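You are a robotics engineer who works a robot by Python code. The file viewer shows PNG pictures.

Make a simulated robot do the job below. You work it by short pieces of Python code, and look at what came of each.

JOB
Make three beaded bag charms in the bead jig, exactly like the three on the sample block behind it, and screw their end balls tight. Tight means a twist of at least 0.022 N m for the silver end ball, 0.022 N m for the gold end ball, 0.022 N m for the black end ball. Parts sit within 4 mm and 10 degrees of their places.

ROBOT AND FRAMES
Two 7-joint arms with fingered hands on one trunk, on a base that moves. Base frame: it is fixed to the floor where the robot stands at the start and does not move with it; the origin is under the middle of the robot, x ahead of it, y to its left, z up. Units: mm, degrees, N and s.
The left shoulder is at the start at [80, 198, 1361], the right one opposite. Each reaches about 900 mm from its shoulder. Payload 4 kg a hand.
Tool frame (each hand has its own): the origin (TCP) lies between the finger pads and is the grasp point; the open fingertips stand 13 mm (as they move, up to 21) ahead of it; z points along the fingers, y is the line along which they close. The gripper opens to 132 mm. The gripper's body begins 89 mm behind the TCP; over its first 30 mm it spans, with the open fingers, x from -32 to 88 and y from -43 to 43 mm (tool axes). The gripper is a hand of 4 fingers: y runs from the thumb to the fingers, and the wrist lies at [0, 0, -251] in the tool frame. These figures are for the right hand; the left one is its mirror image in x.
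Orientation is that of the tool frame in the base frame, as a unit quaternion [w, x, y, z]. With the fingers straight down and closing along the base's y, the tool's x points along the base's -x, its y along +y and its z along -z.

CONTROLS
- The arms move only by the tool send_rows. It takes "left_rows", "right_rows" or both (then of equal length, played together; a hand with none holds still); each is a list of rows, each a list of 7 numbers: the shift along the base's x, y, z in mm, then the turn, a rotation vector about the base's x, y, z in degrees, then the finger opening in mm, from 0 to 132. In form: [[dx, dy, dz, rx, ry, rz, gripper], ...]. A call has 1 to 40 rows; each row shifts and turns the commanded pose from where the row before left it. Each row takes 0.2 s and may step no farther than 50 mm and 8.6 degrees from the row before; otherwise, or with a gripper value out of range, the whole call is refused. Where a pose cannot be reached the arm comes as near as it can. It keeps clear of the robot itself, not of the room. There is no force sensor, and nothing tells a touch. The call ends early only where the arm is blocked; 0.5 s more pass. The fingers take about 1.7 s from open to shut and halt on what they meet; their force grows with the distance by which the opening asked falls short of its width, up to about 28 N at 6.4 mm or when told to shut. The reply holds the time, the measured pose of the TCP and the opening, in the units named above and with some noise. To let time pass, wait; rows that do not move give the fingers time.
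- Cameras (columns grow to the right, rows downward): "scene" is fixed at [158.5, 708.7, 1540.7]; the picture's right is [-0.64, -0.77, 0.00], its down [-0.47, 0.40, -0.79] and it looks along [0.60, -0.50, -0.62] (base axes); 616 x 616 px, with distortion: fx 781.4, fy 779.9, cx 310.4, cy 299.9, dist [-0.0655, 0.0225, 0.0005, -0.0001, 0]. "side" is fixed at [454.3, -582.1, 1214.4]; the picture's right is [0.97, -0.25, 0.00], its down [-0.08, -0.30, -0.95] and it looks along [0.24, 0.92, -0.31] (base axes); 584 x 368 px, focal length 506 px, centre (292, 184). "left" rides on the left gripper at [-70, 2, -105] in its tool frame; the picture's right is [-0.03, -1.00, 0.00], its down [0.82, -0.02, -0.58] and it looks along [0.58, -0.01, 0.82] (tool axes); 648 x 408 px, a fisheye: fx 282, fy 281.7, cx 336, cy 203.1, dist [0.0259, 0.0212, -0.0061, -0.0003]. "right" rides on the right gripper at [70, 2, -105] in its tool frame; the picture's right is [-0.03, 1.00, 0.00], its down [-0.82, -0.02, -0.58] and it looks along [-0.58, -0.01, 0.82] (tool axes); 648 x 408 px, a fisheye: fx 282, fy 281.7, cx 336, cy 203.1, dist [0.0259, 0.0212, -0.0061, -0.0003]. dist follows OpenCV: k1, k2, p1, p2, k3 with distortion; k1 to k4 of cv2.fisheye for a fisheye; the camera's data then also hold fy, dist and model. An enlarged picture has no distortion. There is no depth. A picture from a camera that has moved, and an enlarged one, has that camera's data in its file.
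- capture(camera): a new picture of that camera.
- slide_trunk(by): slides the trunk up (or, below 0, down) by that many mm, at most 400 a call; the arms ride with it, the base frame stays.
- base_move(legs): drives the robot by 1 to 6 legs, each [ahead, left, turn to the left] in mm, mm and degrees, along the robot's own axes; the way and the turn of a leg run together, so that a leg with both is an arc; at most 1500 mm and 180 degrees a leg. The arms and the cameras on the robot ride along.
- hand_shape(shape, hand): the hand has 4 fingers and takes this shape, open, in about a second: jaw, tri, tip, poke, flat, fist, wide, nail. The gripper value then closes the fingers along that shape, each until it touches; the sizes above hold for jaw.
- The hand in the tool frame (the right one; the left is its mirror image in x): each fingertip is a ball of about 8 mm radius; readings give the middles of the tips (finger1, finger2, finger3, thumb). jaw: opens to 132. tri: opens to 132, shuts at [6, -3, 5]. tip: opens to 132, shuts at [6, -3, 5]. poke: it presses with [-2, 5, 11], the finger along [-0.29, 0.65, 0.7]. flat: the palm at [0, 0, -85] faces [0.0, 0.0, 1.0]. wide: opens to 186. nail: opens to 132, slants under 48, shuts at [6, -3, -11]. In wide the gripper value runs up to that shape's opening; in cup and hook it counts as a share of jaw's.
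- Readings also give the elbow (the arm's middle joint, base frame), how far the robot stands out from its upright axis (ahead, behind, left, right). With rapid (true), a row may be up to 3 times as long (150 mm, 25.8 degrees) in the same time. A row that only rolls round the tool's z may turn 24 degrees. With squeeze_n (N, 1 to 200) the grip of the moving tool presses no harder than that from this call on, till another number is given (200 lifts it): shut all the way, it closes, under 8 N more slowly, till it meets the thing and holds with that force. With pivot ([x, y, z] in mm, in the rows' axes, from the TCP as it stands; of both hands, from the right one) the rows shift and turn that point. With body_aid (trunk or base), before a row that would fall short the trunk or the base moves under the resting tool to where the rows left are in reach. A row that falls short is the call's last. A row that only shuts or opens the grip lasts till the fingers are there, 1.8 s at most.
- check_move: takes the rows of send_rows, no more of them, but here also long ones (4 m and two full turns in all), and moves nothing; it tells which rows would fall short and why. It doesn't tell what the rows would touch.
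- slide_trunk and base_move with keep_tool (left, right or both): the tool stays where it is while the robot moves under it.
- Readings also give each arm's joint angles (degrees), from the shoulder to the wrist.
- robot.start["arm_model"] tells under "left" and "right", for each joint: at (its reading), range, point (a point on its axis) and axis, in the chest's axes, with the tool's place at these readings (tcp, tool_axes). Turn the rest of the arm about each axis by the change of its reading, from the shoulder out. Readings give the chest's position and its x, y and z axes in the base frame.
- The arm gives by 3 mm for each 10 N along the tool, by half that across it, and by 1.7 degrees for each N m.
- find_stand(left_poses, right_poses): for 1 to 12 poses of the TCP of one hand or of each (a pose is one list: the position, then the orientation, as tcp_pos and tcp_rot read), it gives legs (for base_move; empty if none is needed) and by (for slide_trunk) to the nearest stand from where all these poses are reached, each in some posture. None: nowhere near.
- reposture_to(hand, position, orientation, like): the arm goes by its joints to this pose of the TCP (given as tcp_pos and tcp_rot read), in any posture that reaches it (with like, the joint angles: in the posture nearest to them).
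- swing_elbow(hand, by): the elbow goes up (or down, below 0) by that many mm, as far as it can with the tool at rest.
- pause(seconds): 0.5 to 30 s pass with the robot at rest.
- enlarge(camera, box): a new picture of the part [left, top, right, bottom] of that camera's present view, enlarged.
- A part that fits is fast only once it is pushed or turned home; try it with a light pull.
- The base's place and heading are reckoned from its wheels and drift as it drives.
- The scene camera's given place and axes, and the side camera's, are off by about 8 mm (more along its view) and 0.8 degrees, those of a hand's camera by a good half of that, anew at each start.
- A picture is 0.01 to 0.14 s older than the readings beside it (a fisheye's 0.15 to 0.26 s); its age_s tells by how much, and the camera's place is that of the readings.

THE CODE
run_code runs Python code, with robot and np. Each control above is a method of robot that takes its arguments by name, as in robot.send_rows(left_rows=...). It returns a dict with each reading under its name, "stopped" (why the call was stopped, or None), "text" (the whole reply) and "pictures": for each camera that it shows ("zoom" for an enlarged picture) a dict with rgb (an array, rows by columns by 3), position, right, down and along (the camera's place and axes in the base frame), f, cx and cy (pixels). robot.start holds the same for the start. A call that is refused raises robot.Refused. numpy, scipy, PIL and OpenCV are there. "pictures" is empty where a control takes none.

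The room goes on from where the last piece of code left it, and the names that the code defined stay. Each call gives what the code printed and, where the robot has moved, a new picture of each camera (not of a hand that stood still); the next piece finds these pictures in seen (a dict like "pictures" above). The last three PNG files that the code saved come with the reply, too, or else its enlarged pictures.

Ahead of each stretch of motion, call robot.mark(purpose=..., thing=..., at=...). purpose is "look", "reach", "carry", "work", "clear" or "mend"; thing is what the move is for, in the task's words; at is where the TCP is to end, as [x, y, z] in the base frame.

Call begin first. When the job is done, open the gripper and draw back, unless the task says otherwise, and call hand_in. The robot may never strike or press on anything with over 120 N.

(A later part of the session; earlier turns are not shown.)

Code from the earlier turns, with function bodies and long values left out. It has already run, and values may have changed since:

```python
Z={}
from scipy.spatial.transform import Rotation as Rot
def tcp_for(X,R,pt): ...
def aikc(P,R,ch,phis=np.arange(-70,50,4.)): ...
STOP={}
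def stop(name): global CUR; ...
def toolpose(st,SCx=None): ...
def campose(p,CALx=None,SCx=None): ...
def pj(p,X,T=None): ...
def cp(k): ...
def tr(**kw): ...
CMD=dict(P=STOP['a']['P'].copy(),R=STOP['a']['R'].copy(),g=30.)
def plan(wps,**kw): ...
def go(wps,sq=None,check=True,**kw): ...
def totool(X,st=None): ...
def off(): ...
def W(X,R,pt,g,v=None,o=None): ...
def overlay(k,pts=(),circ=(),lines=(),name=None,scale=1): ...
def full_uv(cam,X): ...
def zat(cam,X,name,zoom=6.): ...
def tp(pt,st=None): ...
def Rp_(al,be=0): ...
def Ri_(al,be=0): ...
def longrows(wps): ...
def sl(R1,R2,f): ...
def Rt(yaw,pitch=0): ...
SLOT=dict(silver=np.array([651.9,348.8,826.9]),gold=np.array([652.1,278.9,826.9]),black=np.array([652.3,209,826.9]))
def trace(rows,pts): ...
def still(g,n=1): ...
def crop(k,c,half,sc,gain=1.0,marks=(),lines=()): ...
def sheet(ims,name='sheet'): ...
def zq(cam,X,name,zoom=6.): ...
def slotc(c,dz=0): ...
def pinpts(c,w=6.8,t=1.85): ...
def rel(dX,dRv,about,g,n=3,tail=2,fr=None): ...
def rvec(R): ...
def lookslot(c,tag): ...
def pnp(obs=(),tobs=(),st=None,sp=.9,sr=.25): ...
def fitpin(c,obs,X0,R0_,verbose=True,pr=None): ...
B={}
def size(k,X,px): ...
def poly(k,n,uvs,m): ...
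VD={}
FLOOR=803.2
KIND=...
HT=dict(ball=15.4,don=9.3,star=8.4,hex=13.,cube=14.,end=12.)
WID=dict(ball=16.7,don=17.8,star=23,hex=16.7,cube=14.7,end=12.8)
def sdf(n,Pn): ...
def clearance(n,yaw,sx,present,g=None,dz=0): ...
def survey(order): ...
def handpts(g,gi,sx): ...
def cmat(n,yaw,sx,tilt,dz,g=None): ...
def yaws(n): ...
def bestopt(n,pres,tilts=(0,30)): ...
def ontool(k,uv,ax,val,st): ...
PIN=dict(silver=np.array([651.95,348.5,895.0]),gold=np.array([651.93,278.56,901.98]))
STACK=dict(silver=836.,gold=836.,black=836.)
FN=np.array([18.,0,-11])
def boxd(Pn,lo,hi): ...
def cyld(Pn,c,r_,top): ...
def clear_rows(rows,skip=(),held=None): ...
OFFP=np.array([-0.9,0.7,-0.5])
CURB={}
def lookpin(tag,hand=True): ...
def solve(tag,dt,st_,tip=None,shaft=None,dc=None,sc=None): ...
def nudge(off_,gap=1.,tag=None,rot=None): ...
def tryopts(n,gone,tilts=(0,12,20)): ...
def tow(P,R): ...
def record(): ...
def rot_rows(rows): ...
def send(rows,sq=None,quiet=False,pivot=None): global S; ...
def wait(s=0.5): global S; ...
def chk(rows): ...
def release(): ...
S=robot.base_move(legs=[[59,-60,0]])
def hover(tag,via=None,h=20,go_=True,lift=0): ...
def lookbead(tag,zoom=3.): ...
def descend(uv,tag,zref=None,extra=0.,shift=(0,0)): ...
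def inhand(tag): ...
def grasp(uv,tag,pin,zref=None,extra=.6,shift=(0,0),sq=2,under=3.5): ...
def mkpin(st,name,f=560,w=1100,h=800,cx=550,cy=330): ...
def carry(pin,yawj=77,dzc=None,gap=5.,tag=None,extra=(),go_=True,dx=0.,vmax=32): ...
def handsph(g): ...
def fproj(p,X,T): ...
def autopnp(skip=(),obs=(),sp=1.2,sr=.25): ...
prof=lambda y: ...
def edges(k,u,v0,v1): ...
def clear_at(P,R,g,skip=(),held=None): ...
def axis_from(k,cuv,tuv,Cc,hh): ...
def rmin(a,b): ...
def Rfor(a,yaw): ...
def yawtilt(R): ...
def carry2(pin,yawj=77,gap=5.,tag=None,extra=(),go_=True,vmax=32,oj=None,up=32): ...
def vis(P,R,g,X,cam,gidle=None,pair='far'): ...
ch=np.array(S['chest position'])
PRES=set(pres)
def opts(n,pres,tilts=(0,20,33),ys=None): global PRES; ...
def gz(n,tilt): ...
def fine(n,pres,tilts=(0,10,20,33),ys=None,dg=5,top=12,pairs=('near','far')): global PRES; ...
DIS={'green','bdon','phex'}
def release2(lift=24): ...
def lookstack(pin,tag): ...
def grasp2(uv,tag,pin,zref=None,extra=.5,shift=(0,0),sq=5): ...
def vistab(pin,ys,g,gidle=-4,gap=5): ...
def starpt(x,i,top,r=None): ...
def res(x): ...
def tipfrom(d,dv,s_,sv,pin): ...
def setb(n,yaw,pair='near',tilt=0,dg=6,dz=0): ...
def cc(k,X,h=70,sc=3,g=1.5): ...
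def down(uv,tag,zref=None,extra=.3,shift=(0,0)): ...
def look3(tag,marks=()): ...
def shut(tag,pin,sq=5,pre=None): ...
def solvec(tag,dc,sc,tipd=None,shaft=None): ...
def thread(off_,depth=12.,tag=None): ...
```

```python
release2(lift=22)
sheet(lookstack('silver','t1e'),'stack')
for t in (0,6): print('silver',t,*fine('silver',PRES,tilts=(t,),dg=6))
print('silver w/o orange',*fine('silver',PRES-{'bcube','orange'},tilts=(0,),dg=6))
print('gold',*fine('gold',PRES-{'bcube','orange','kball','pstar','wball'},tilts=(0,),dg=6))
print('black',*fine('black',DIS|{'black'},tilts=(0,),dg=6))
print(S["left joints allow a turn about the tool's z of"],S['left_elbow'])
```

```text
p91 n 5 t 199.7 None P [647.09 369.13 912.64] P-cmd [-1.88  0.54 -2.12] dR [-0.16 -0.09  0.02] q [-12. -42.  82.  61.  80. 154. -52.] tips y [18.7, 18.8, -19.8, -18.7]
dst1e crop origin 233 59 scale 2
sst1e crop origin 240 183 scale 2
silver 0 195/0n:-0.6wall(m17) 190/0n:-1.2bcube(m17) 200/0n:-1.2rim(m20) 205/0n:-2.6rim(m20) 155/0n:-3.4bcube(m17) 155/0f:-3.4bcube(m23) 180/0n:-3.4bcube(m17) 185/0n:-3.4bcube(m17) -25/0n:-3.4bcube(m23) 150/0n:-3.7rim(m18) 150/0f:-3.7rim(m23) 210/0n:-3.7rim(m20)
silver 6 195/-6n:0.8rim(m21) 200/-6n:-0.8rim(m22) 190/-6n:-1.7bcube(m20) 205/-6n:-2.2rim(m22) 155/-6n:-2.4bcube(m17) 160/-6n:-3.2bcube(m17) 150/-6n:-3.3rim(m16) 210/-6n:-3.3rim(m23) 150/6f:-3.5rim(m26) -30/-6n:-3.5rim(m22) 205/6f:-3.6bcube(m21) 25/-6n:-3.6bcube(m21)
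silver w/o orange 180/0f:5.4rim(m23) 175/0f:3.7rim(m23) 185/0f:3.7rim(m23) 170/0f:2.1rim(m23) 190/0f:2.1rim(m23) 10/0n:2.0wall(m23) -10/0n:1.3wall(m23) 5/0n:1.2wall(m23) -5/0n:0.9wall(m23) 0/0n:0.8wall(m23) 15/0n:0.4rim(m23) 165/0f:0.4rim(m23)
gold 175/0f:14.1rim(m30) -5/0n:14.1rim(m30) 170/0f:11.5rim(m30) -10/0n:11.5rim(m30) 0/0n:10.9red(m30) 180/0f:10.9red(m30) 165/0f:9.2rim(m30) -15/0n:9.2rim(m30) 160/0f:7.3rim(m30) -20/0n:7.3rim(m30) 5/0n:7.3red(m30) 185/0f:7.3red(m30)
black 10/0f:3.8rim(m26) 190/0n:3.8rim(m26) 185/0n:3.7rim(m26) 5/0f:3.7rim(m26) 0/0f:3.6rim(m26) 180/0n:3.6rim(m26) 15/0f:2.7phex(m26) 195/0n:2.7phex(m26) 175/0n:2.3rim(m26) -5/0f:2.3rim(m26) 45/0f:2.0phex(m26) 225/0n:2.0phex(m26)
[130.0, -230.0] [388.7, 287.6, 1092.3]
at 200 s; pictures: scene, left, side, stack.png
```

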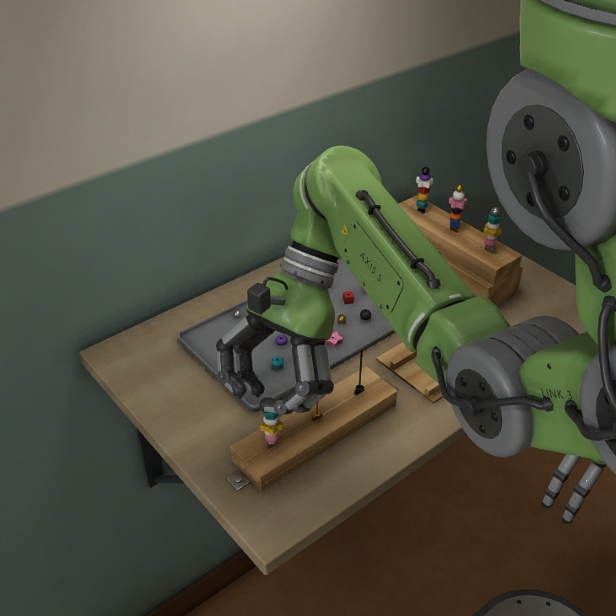

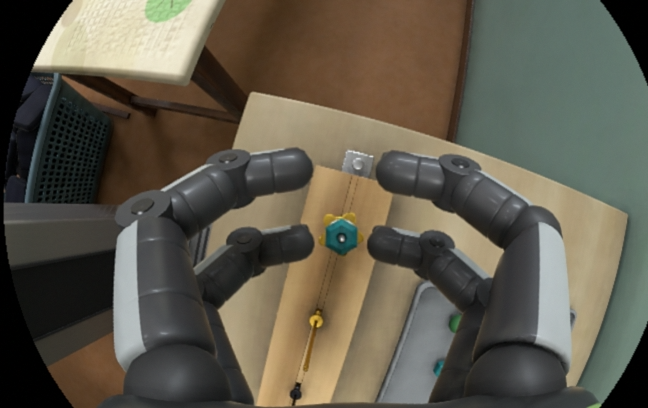

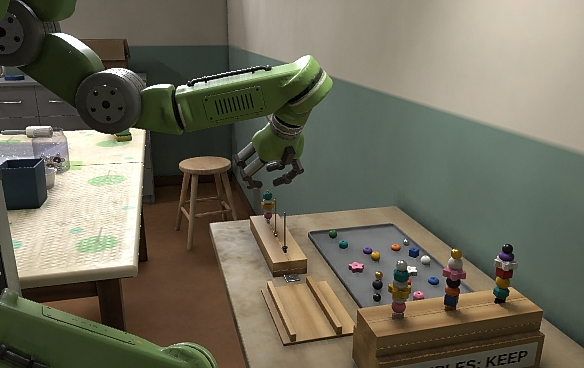

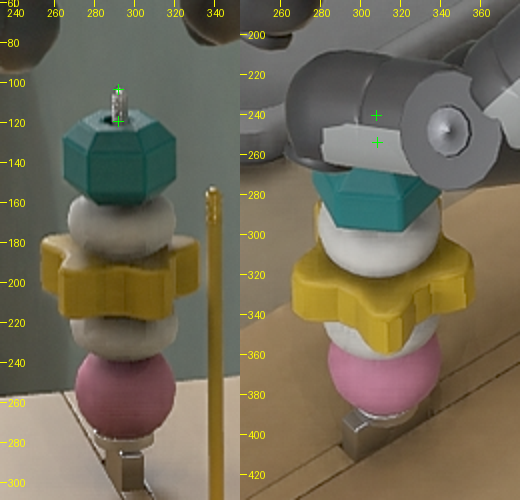

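```python
STACK['silver']=889.6
for y in(31,37,43,127):
    for t in(25,35):
        for dz in(0,1.2):
            setb('bcube',y,'far',t,dg=5,dz=dz);b=CURB;P=tcp_for(b['X'],b['R'],b['pt'])
            print(y,t,dz,[(round(float(c[0]),1),c[1]) for c in[clear_at(P,b['R'],g,skip=('bcube',)) for g in(b['g'],12,-4)]+[clear_at(P+[0,0,40],b['R'],b['g'],skip=('bcube',))]],round(aikc(P,b['R'],ch)[0]))
k='lt1';p=STOP['p85']['full']
print(VD['bcube'],B['bcube'],B['orange'],B['wball'])
```

```text
31 25 0 [(-1.2, 'wball'), (-1.3, 'wball'), (-0.4, 'wball'), (30.4, 'wall')] 33
31 25 1.2 [(-0.4, 'wball'), (-0.8, 'wball'), (0.2, 'wball'), (30.4, 'wall')] 33
31 35 0 [(-2.1, 'wball'), (-1.8, 'wball'), (-1.4, 'wball'), (32.5, 'wball')] 39
31 35 1.2 [(-1.5, 'wball'), (-1.4, 'wball'), (-0.7, 'wball'), (33.6, 'wball')] 39
37 25 0 [(-0.1, 'orange'), (1.5, 'orange'), (1.9, 'wball'), (26.7, 'wall')] 34
37 25 1.2 [(1.0, 'orange'), (2.4, 'wball'), (2.5, 'wball'), (26.7, 'wall')] 34
37 35 0 [(-0.2, 'orange'), (1.1, 'orange'), (0.7, 'wball'), (33.2, 'wall')] 42
37 35 1.2 [(0.8, 'orange'), (1.6, 'wball'), (1.5, 'wball'), (33.2, 'wall')] 42
43 25 0 [(0.9, 'orange'), (2.6, 'orange'), (4.7, 'wball'), (23.5, 'wall')] 37
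43 25 1.2 [(1.9, 'orange'), (3.6, 'orange'), (5.2, 'wball'), (23.5, 'wall')] 37
43 35 0 [(0.9, 'orange'), (2.6, 'orange'), (3.4, 'wball'), (29.5, 'wall')] 45
43 35 1.2 [(1.9, 'orange'), (3.5, 'orange'), (4.1, 'wball'), (29.5, 'wall')] 45
127 25 0 [(-24.8, 'wall'), (-24.8, 'wall'), (-24.8, 'wall'), (-24.8, 'wall')] -99
127 25 1.2 [(-24.8, 'wall'), (-24.8, 'wall'), (-24.8, 'wall'), (-24.8, 'wall')] -99
127 35 0 [(-47.5, 'wall'), (-47.5, 'wall'), (-47.5, 'wall'), (-47.5, 'wall')] -99
127 35 1.2 [(-47.5, 'wall'), (-47.5, 'wall'), (-47.5, 'wall'), (-47.5, 'wall')] -99
-7.549977187266123 [888.85 179.69 817.22] [868.35 211.14 807.76] [892.73 142.74 810.75]
at 200 s; pictures: none, as the robot has not moved
```

```python
setb('bcube',42,'far',31,dg=5,dz=1.)
hover('bc',h=17);autopnp()
print(tp(FN),B['bcube'])
```

```text
rows 14 clear (9.1, 'bcube', 11)
p92 n 14 t 202.6 None P [904.94 195.39 830.67] P-cmd [-0.49  2.29 -2.07] dR [ 0.37  0.1  -0.03] q [-23.   8.  40.  45. 123.  95. -52.] tips y [18.2, 18.3, -18.4, -17.7]
lbc crop origin 193 209 scale 3
predicted top hole [317.96 303.75]
pnp ['yball', 'green'] corr [ 0.61 -1.09 -0.36 -0.03 -0.12  0.23] res [ 0.1 -0.3  0.2  0.4] P-cmd [ 0.11  1.21 -2.44]
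[889.92 180.14 830.38] [888.85 179.69 817.22]
at 203 s; pictures: scene, left, side, sheet.png
```

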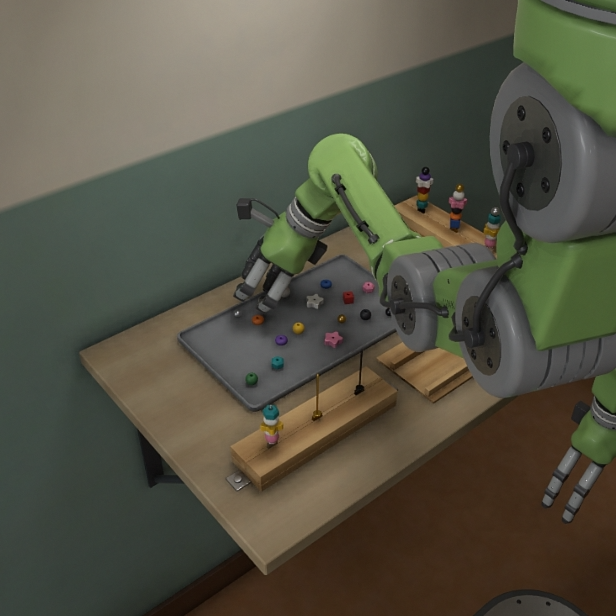

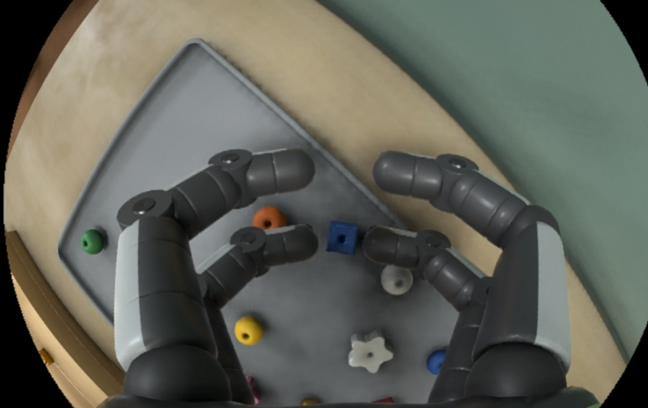

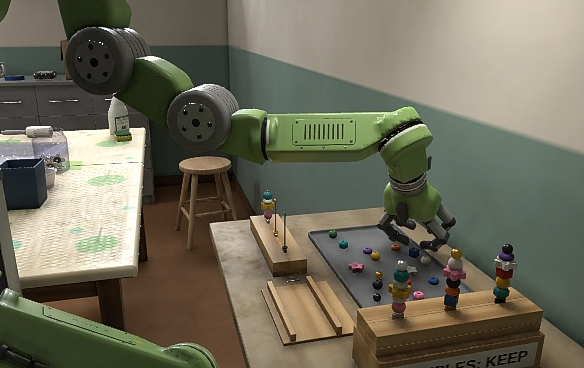

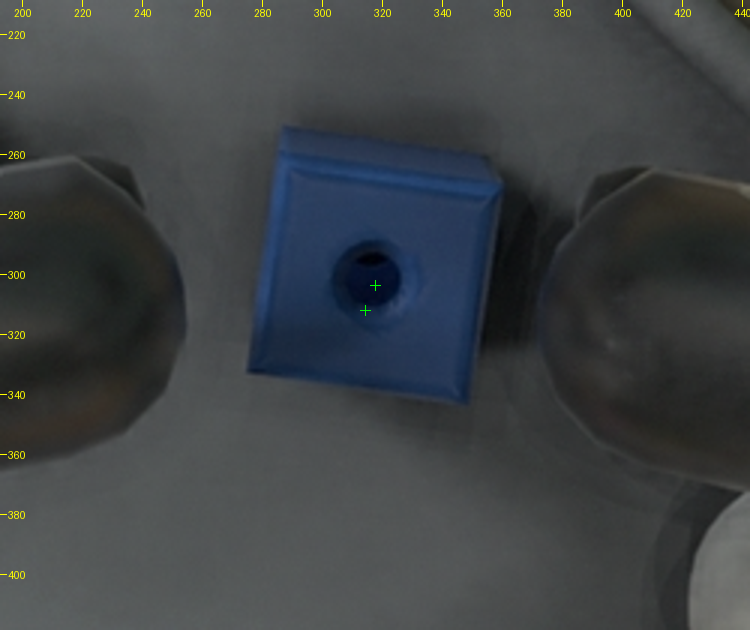

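```python
down((318,302.5),'bc',zref=FLOOR+13.8,extra=.7)
```

```text
seen at [889.75 178.71 817.  ] shift [ 0.9  -0.97]
move [ -0.17  -1.42 -15.68]
p93 n 6 t 203.9 None P [903.33 193.57 815.67] P-cmd [-1.94  1.89 -1.4 ] dR [0.3  0.12 0.03] q [-23.   9.  38.  44. 124.  93. -50.] tips y [18.2, 18.3, -18.4, -17.7]
pnp ['green'] corr [ 0.81 -1.12 -0.4  -0.11 -0.16  0.03] res [ 0.4 -0. ] P-cmd [-1.12  0.77 -1.8 ]
pinch at [888.48 178.31 815.37] want [888.85 179.69 815.4 ]
lbca crop origin 211 204 scale 2
sbca crop origin 218 212 scale 2
dbca crop origin 220 121 scale 3
at 204 s; pictures: scene, left, side, sheet.png
```

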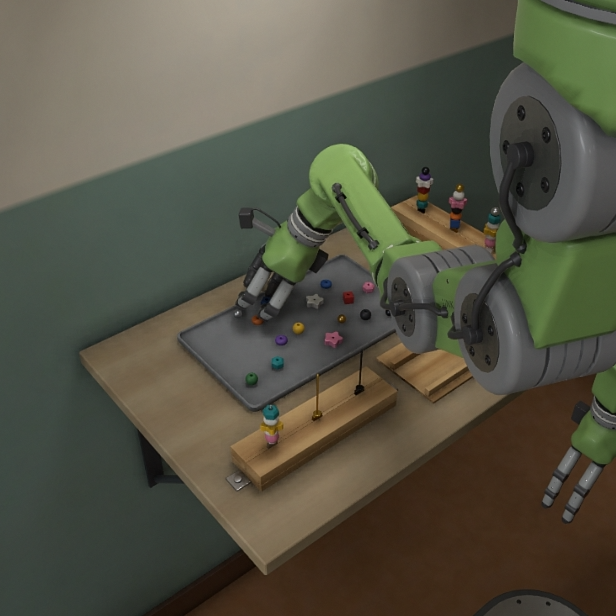

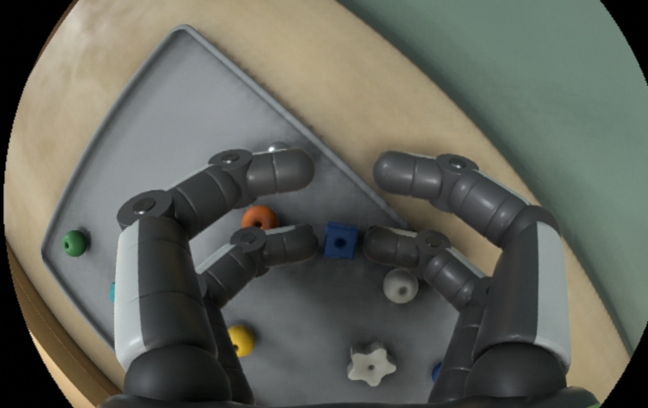

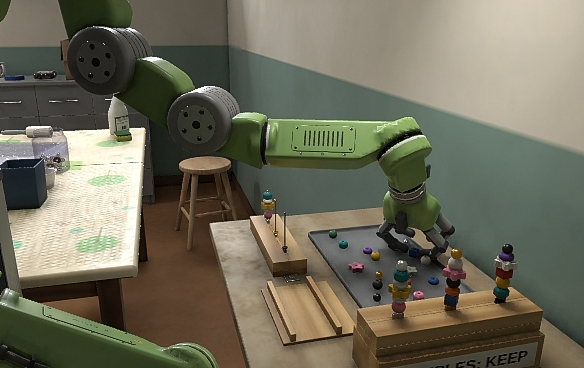

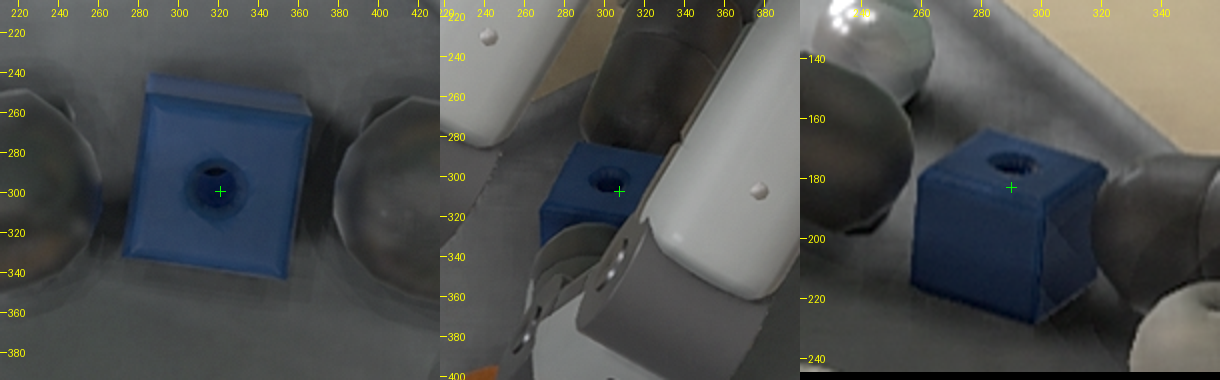

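```python
shut('bc','gold')
```

```text
p95 n 6 t 207.0 None P [902.49 192.19 826.98] P-cmd [-2.78  0.51 -2.09] dR [ 0.27  0.24 -0.06] q [-23.   8.  39.  45. 123.  95. -52.] tips y [5.3, 13.4, -13.0, -7.1]
lbcb crop origin 211 204 scale 2
sbcb crop origin 218 214 scale 2
dbcb crop origin 222 123 scale 3
[[-18.3, 5.3, -10.8], [18.2, 13.4, -11.1], [17.9, -13.0, -11.2], [-18.3, -7.1, -10.9]]
at 207 s; pictures: scene, left, side, sheet.png
```

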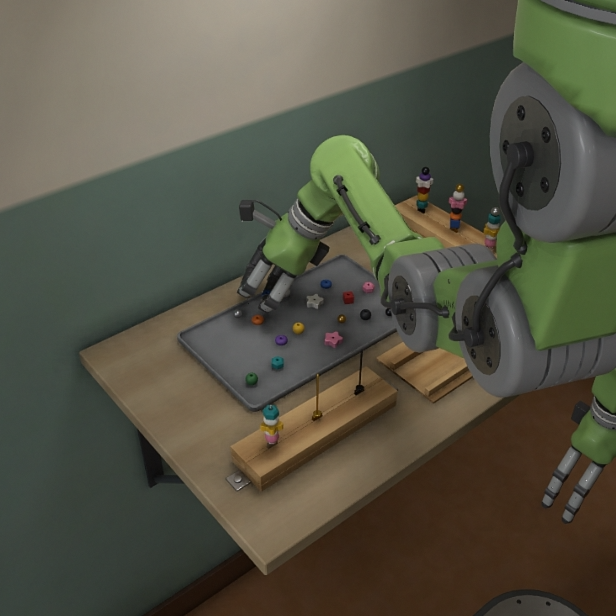

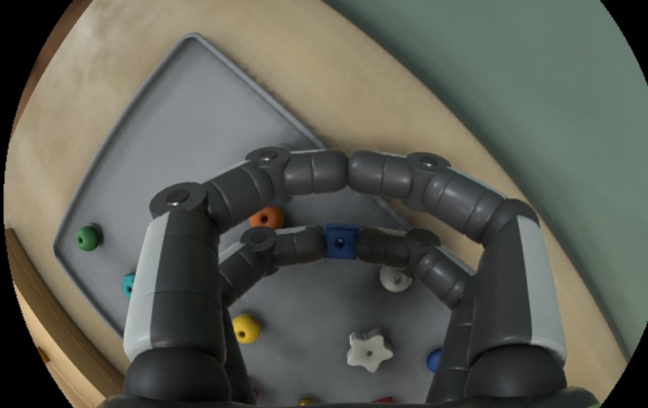

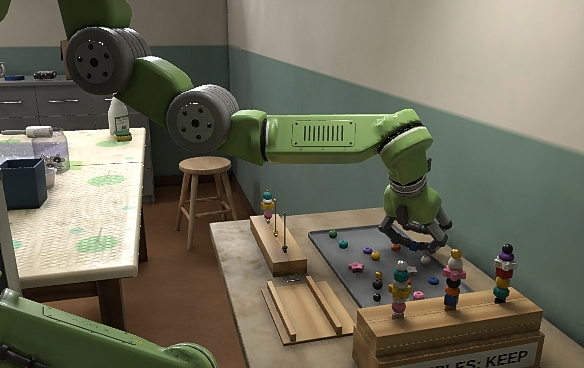

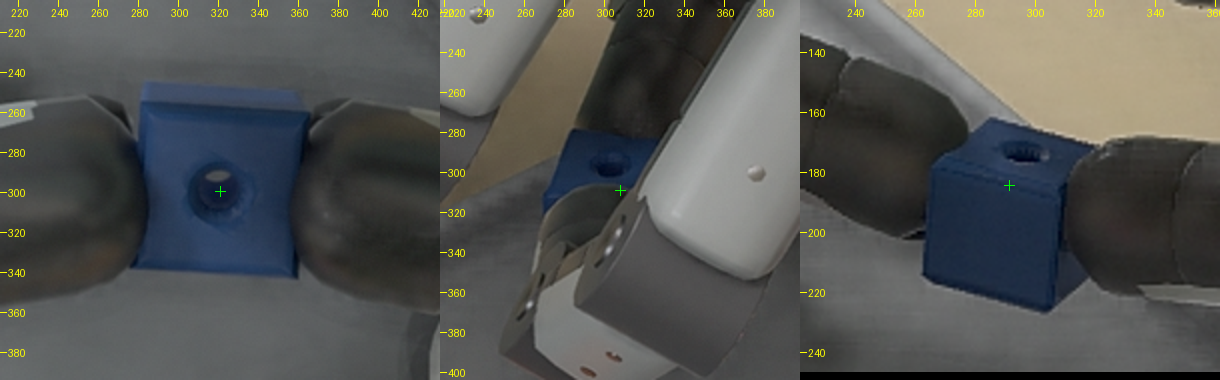

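```python
autopnp(skip=('bcube',))
Tt,e2=tr(lbcb=(319.5,300),dbcb=(296,173),sbcb=(302,296));P,R=toolpose(CUR)
t_=np.radians(32.5);CURB['a']=np.array([-np.sin(t_),0,-np.cos(t_)]);CURB['c']=totool(Tt)-7*CURB['a'];print(e2,CURB['c'])
vistab('gold',range(40,140,12),12)
for yj in(55,80,100):
    rows=carry2('gold',yawj=yj,gap=4,oj=(np.array([-2,.3,-1.5]),np.eye(3)),vmax=34,go_=False);print(yj,chk(rows))
```

```text
pnp ['green'] corr [ 0.81 -0.64 -0.29 -0.09 -0.13  0.01] res [ 0.3 -0.1] P-cmd [-1.97 -0.13 -2.38]
[0.3, 0.0, 0.3] [18.83  0.44 -7.86]
40 {'scene': [4.1, -6.9, -7.4], 'side': [4.6, 7.4, 13.4]} [25.1, 'blackpin']
52 {'scene': [-1.8, -5.8, -2.6], 'side': [5.8, 9.2, 15.0]} [29.4, 'silverstack']
64 {'scene': [-10.4, -3.3, 0.7], 'side': [6.0, 10.7, 16.4]} [29.2, 'silverstack']
76 {'scene': [-5.2, -0.6, 2.8], 'side': [6.0, 11.4, 17.3]} [30.6, 'silverstack']
88 {'scene': [-3.1, -1.3, 3.2], 'side': [5.8, 10.4, 16.3]} [33.8, 'silverstack']
100 {'scene': [-1.1, -1.8, 3.3], 'side': [5.2, 9.1, 15.0]} [31.7, 'silverstack']
112 {'scene': [-0.8, -1.9, 3.5], 'side': [4.2, 7.5, 13.5]} [29.4, 'silverstack']
124 {'scene': [0.2, -3.1, 1.9], 'side': [3.0, 5.7, 12.0]} [28.8, 'silverstack']
136 {'scene': [1.7, -2.6, 2.2], 'side': [0.8, 3.9, 10.7]} [28.1, 'blackpin']
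rows 14 clear (16.0, 'wball', 0)
55 True
rows 14 clear (16.3, 'wball', 0)
80 True
rows 15 clear (15.7, 'wball', 0)
100 True
at 207 s; pictures: scene, side
```

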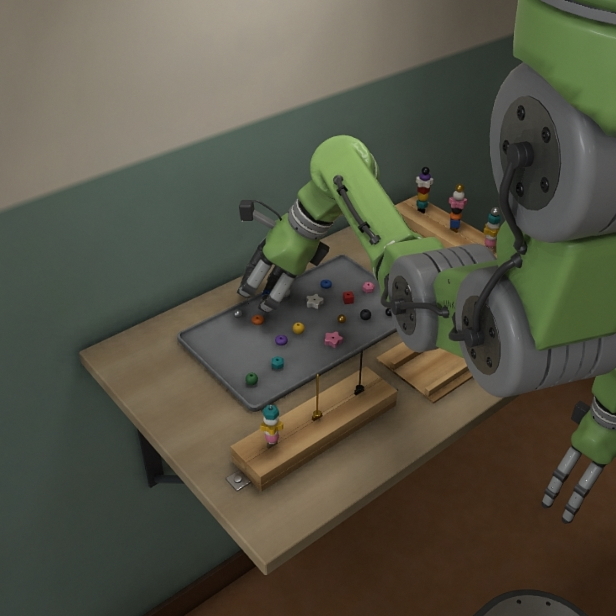

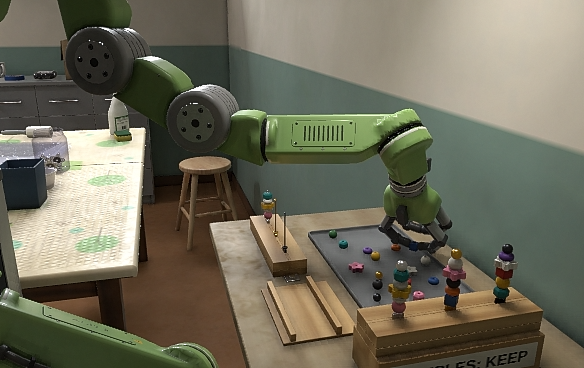

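```python
carry2('gold',yawj=104,gap=4,oj=(np.array([-2.1,.3,-1.5]),np.eye(3)),vmax=34,tag='bc1')
```

```text
rows 15 clear (15.8, 'wball', 0)
p96 n 15 t 210.4 None P [646.73 299.33 917.12] P-cmd [-2.85  1.45 -0.84] dR [ 0.1   0.07 -0.04] q [-22. -43.  88.  56.  76. 164. -49.] tips y [5.3, 13.4, -13.0, -7.1]
dbc1 crop origin 250 136 scale 5
sbc1 crop origin 242 229 scale 3
lbc1 crop origin 237 168 scale 2
pred top: side [288.27 151.37] scene [306.04 272.82]  tip: side [291.87 209.19] scene [307.01 337.71]
at 210 s; pictures: scene, left, side, sheet.png
```

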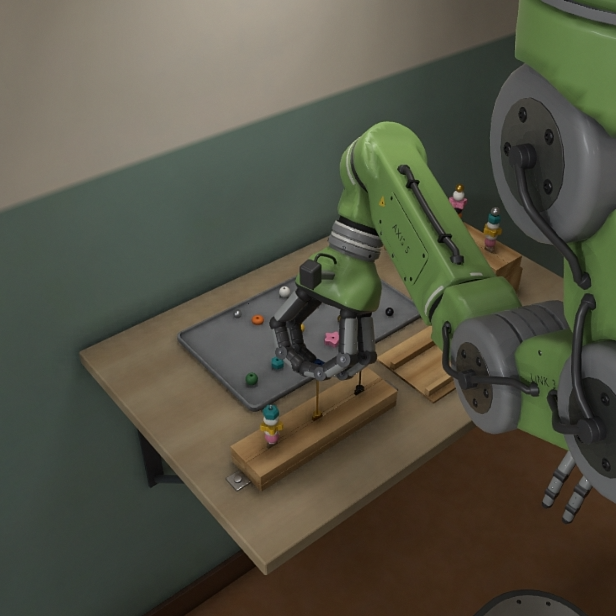

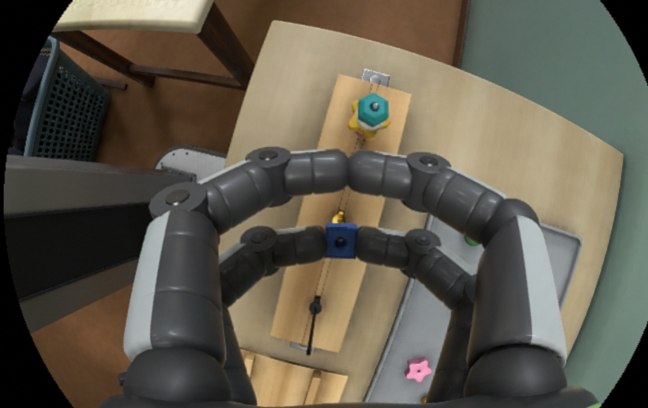

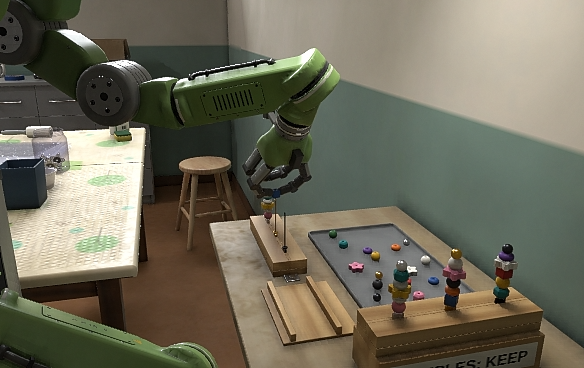

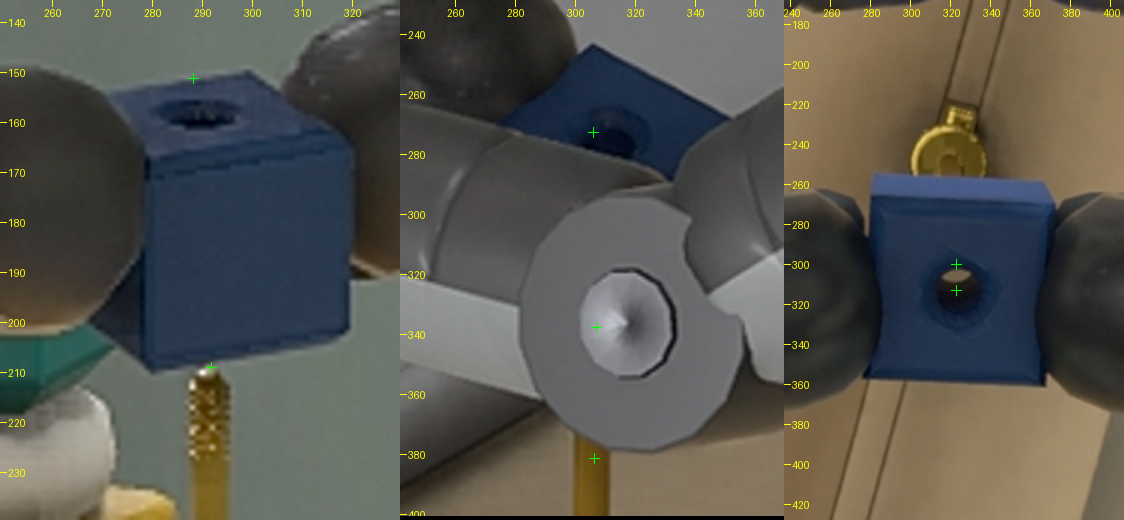

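```python
o=solve('bc1',(289.6,158),(310.3,274),(291.3,209.3),(305.5,385))
print('collar pred',pj(Z['lbc1'],np.r_[SLOT['gold'][:2],835.]),'seen (319,249); top pred',pj(Z['lbc1'],CURB['bot']+[0,0,14]),'seen (325,314)')
```

```text
tip [651.8  278.72 901.93] bottom-tip [-0.4  -0.44  3.09] tilt deg [0. 0.] err [0.2, 0.2]
collar pred [318.5  251.88] seen (319,249); top pred [321.67 320.75] seen (325,314)
at 210 s; pictures: none, as the robot has not moved
```

```python
for dep in(18,24,30): print(dep,clear_at(CMD['P']+OFFP-[0,0,3+dep],CMD['R'],21,skip=('goldpin',)))
thread(np.array([-.25,-.15,3.1]),depth=22,tag='bc2')
```

```text
18 (np.float64(27.814662277992007), 'silverstack')
24 (np.float64(23.76353720309634), 'silverstack')
30 (np.float64(20.41046562832695), 'silverstack')
p97 n 9 t 212.2 None P [647.23 297.86 891.37] P-cmd [-2.61 -0.17 -1.49] dR [ 0.17  0.12 -0.07] q [-22. -40.  82.  58.  83. 156. -41.] tips y [5.3, 13.4, -13.0, -7.1]
dbc2 crop origin 251 176 scale 5
sbc2 crop origin 244 271 scale 3
lbc2 crop origin 238 177 scale 2
pred top: side [291.32 231.28] scene [308.83 360.58]  tip: side [291.35 209.2 ] scene [306.88 335.32]
at 212 s; pictures: scene, left, side, sheet.png
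```

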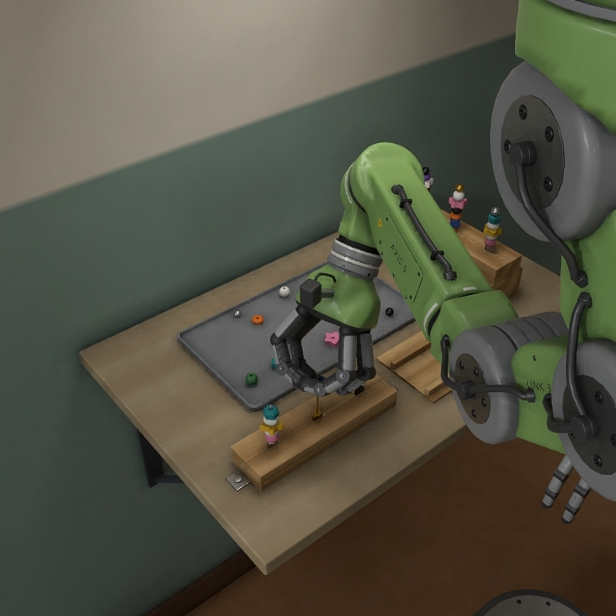

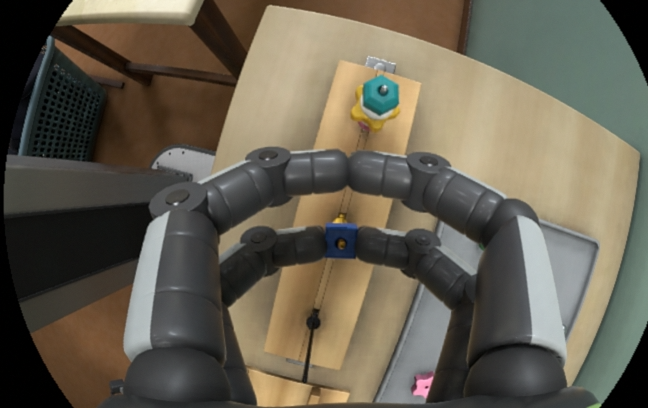

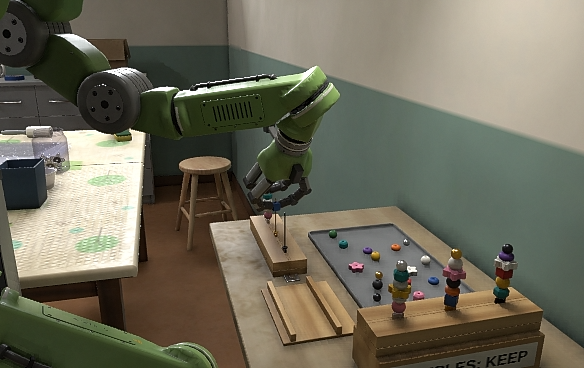

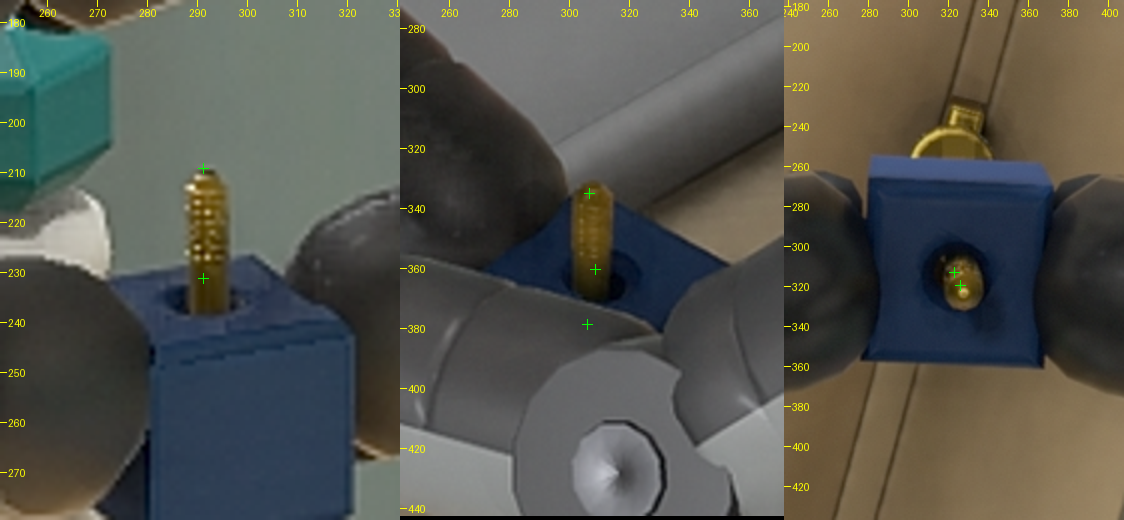

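```python
release2(lift=30)
sheet(lookstack('gold','bc3'),'stack')
for t in (0,10,15): print('orange',t,*fine('orange',PRES,tilts=(t,),dg=5.5,top=16))
```

```text
p98 n 5 t 214.5 None P [646.34 299.55 922.57] P-cmd [-3.5   1.53 -0.29] dR [ 0.16  0.06 -0.09] q [-22. -44.  91.  54.  79. 161. -46.] tips y [17.5, 18.3, -18.1, -18.5]
dsbc3 crop origin 232 60 scale 2
ssbc3 crop origin 239 182 scale 2
orange 0 5/0n:5.6yball(m26) 185/0f:5.6yball(m26) 10/0n:3.8purple(m26) 190/0f:3.8purple(m26) 0/0n:3.1yball(m26) 180/0f:3.1yball(m26) 90/0f:2.5silver(m23) 270/0n:2.5silver(m23) 15/0n:2.1purple(m26) 195/0f:2.1purple(m26) 85/0f:2.0rim(m23) 265/0n:2.0rim(m23) 90/0n:2.0yball(m23) 270/0f:2.0yball(m20) 60/0n:1.5purple(m23) 240/0f:1.5purple(m23)
orange 10 5/-10n:8.2yball(m26) 185/10f:8.2yball(m26) 0/-10n:7.0yball(m27) 180/10f:7.0yball(m27) 10/-10n:6.9purple(m25) 190/10f:6.9purple(m25) 15/-10n:5.5purple(m23) 195/10f:5.5purple(m23) 175/10f:5.4yball(m28) -5/-10n:5.4yball(m28) 50/-10n:5.3purple(m19) 230/10f:5.3purple(m19) 55/-10n:4.4rim(m18) 235/10f:4.4rim(m18) 20/-10n:4.2purple(m23) 200/10f:4.2purple(m23)
orange 15 40/-15n:6.7purple(m18) 220/15f:6.7purple(m18) 45/-15n:6.7rim(m16) 225/15f:6.7rim(m16) 35/-15n:6.4purple(m20) 215/15f:6.4purple(m20) 155/15f:6.3silver(m33) -25/-15n:6.3silver(m22) 25/-15n:6.1purple(m23) 205/15f:6.1purple(m23) 30/-15n:6.0purple(m21) 210/15f:6.0purple(m21) 50/-15n:5.1rim(m14) 230/15f:5.1rim(m14) 20/-15n:4.9wall(m25) 160/15f:4.9wall(m32)
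at 214 s; pictures: scene, left, side, stack.png
```

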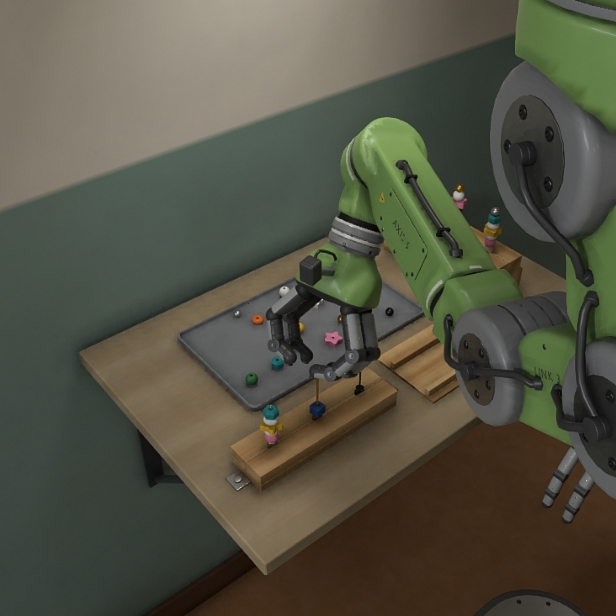

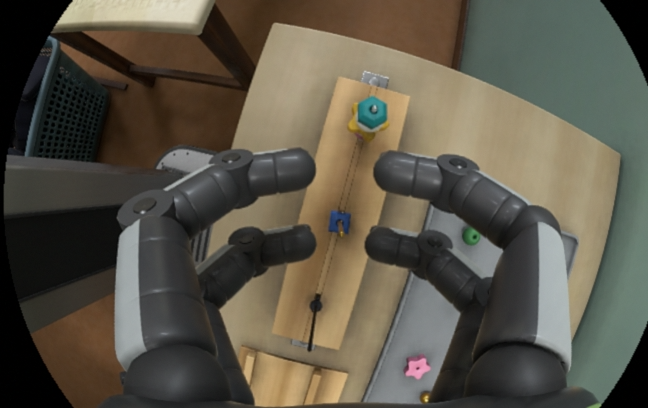

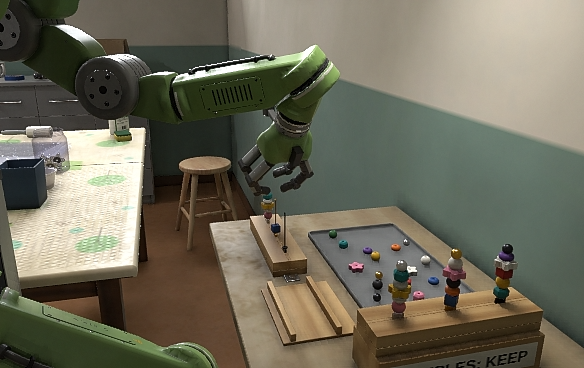

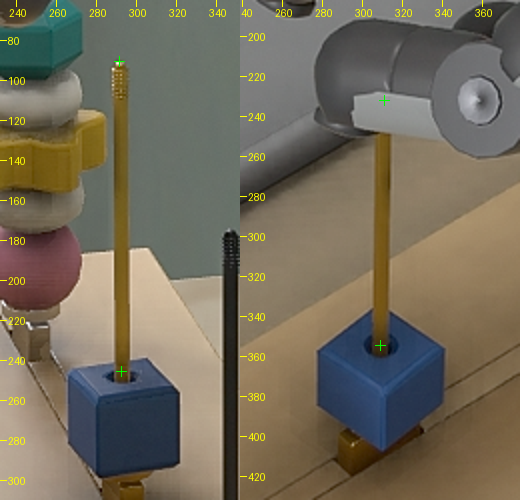

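```python
STACK['gold']=849.3
def chkpath(poses):
    rows=[];P,R=CMD['P'].copy(),CMD['R'].copy()
    for Pn,Rn in poses:
        n=int(max(1,np.ceil(np.degrees(Rot.from_matrix(Rn@R.T).magnitude())/60),np.ceil(np.linalg.norm(Pn-P)/150)));dv=rvec(Rn@R.T)/n
        rows+=[[*map(float,(Pn-P)/n),*map(float,dv),20.]]*n;P,R=Pn,Rn
    t=robot.check_move(left_rows=rot_rows(rows))['text'].split('\n')[0]
    return 'ok' if 'every row' in t else t[27:130]+f' /{len(rows)}'
def combo(n,yaw,pair,tilt,pin,yjs,cz=None):
    setb(n,yaw,pair,tilt);b=CURB;k=KIND[n];P0=tcp_for(b['X'],b['R'],b['pt']);b['a']=b['R'].T@np.array([0,0,1.])
    b['c']=b['pt']+(np.array([0,0,6.5]) if k in('don','star') else -b['a']*2.5)
    print('==',n,yaw,pair,tilt)
    for yj in yjs:
        Rj=Rt(yj,tilt);Pj=tcp_for(PIN[pin]+[0,0,HT[k]/2+5],Rj,b['c'])
        vistab(pin,[yj],WID[k]-4);print('    ',chkpath([(P0+[0,0,60],b['R']),(P0,b['R']),(P0+[0,0,60],b['R']),(Pj+[0,0,18],Rj),(Pj-[0,0,20],Rj)]))
combo('orange',155,'far',15,'gold',(110,130,150))
combo('orange',50,'near',-10,'gold',(50,120))
combo('orange',90,'far',0,'gold',(60,90,120))
combo('orange',90,'near',0,'gold',(130,))
```

```text
== orange 155 far 15
110 {'scene': [5.2, -4.1, -5.1], 'side': [3.6, 8.5, 14.5]} [20.1, 'silverstack']
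     ok
130 {'scene': [6.7, -2.8, -7.7], 'side': [-0.0, 5.2, 11.7]} [19.8, 'silverstack']
     ok
150 {'scene': [6.5, -2.7, -7.7], 'side': [-3.9, 2.6, 9.7]} [21.7, 'silverstack']
      row 6 (row 6: joint 3, 6 at its end (1 is at the shoulder); short by 27.0 mm and 1.0 degrees; another  /7
== orange 50 near -10
50 {'scene': [-2.5, -6.5, -5.5], 'side': [-6.7, 5.0, 11.6]} [15.0, 'blackpin']
     ok
120 {'scene': [5.8, 7.3, 10.7], 'side': [-3.6, 8.1, 14.7]} [20.2, 'blackpin']
     ok
== orange 90 far 0
60 {'scene': [-2.2, -4.9, -2.4], 'side': [6.0, 11.7, 17.4]} [11.0, 'silverstack']
     ok
90 {'scene': [-6.3, -6.7, -8.7], 'side': [6.4, 12.2, 17.9]} [19.2, 'silverstack']
     ok
120 {'scene': [6.0, 4.7, -0.6], 'side': [2.9, 8.1, 14.1]} [11.0, 'silverstack']
     ok
== orange 90 near 0
130 {'scene': [6.5, 9.5, 13.2], 'side': [0.2, 5.8, 11.9]} [9.3, 'blackpin']
     ok
at 214 s; pictures: scene, side
```

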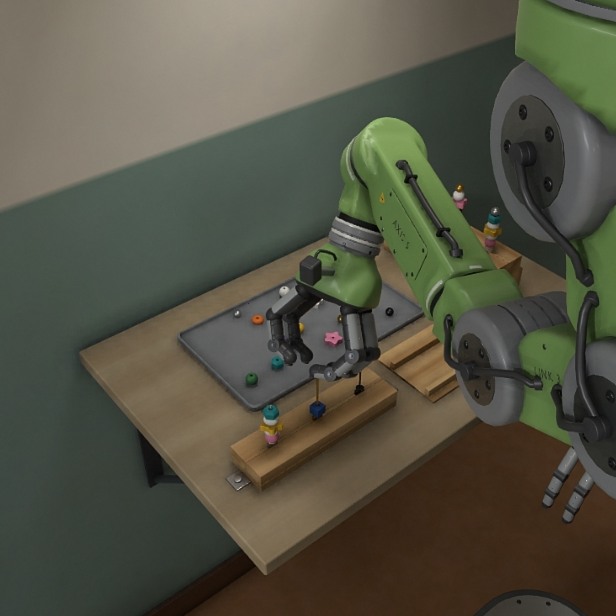

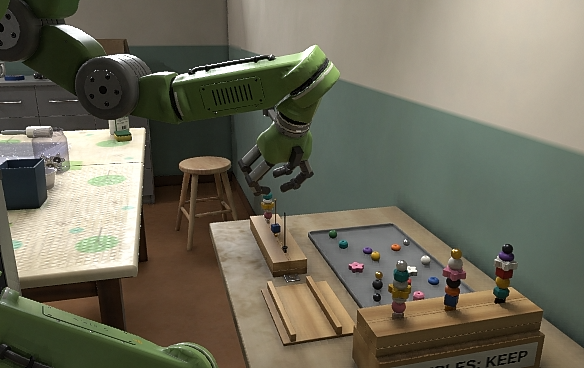

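```python
setb('orange',184,'far',0,dg=6.5)
hover('or',h=15);autopnp()
print(tp(FN),B['orange'])
```

```text
rows 16 clear (11.0, 'yball', 13)
p99 n 16 t 217.7 None P [850.37 209.32 813.56] P-cmd [-0.92  0.14 -2.14] dR [-0.06  0.14  0.01] q [-10.  16.  25.  58. 138. 123.  61.] tips y [19.5, 18.3, -20.4, -18.5]
lor crop origin 196 216 scale 3
predicted top hole [320.52 311.11]
pnp ['orange', 'yball', 'green', 'red', 'purple'] corr [-0.2   0.29 -0.15  0.14 -0.36  0.14] res [ 0.5  1.4  0.   0.  -0.3 -0.9  0.2 -0.9 -0.2  0.5] P-cmd [-1.12  0.43 -2.29]
[868.08 210.9  824.48] [868.35 211.14 807.76]
at 218 s; pictures: scene, left, side, sheet.png
```

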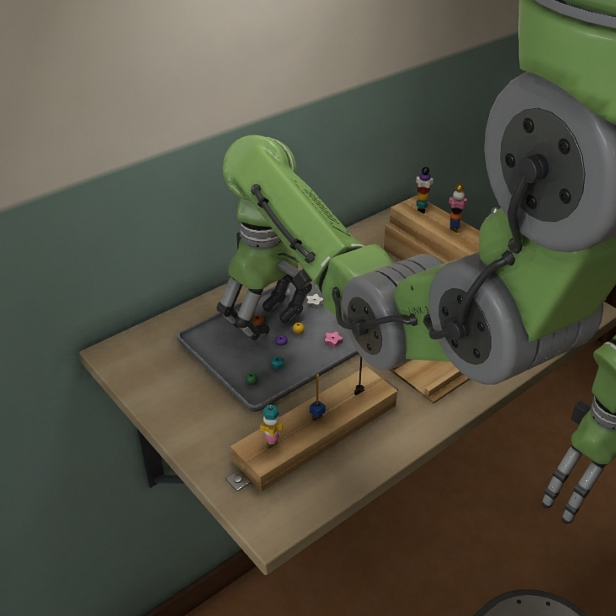

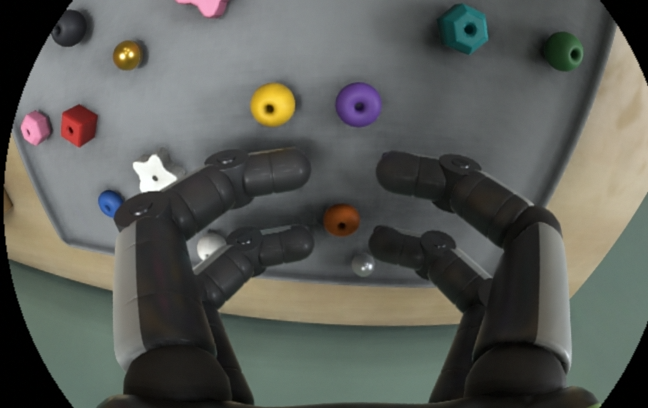

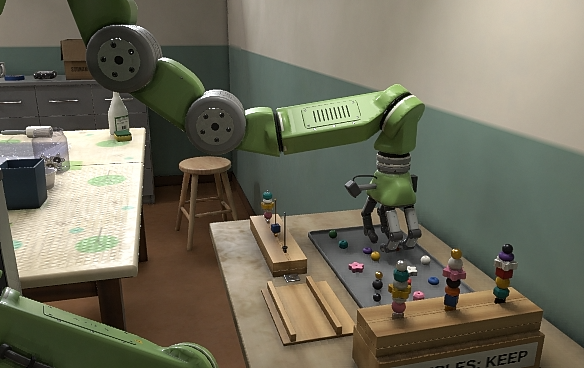

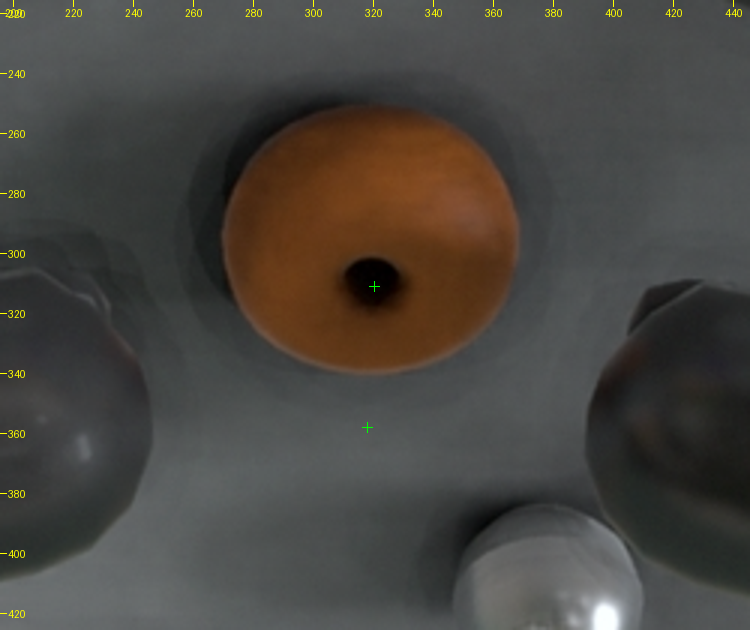

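```python
down((319.2,295.3),'or',zref=FLOOR+4.65,extra=2.)
```

```text
seen at [868.34 211.32 807.85] shift [-0.01  0.18]
move [  0.25   0.42 -15.28]
p100 n 6 t 219.2 None P [850.01 210.72 800.3 ] P-cmd [-1.54  1.12 -0.12] dR [-0.1  -0.01 -0.01] q [-10.  16.  23.  57. 140. 119.  63.] tips y [20.6, 19.7, -20.4, -20.0]
pnp ['bdon', 'yball', 'green', 'red', 'purple'] corr [-0.26 -0.47 -0.61  0.04 -0.29  0.1 ] res [-0.2  0.6  0.1 -0.  -0.2 -0.6  0.4 -1.  -0.   0.7] P-cmd [-1.8   0.65 -0.72]
pinch at [867.64 211.55 810.79] want [868.35 211.14 811.2 ]
lora crop origin 211 204 scale 2
sora crop origin 218 214 scale 2
dora crop origin 222 121 scale 3
at 221 s; pictures: scene, left, side, sheet.png
```

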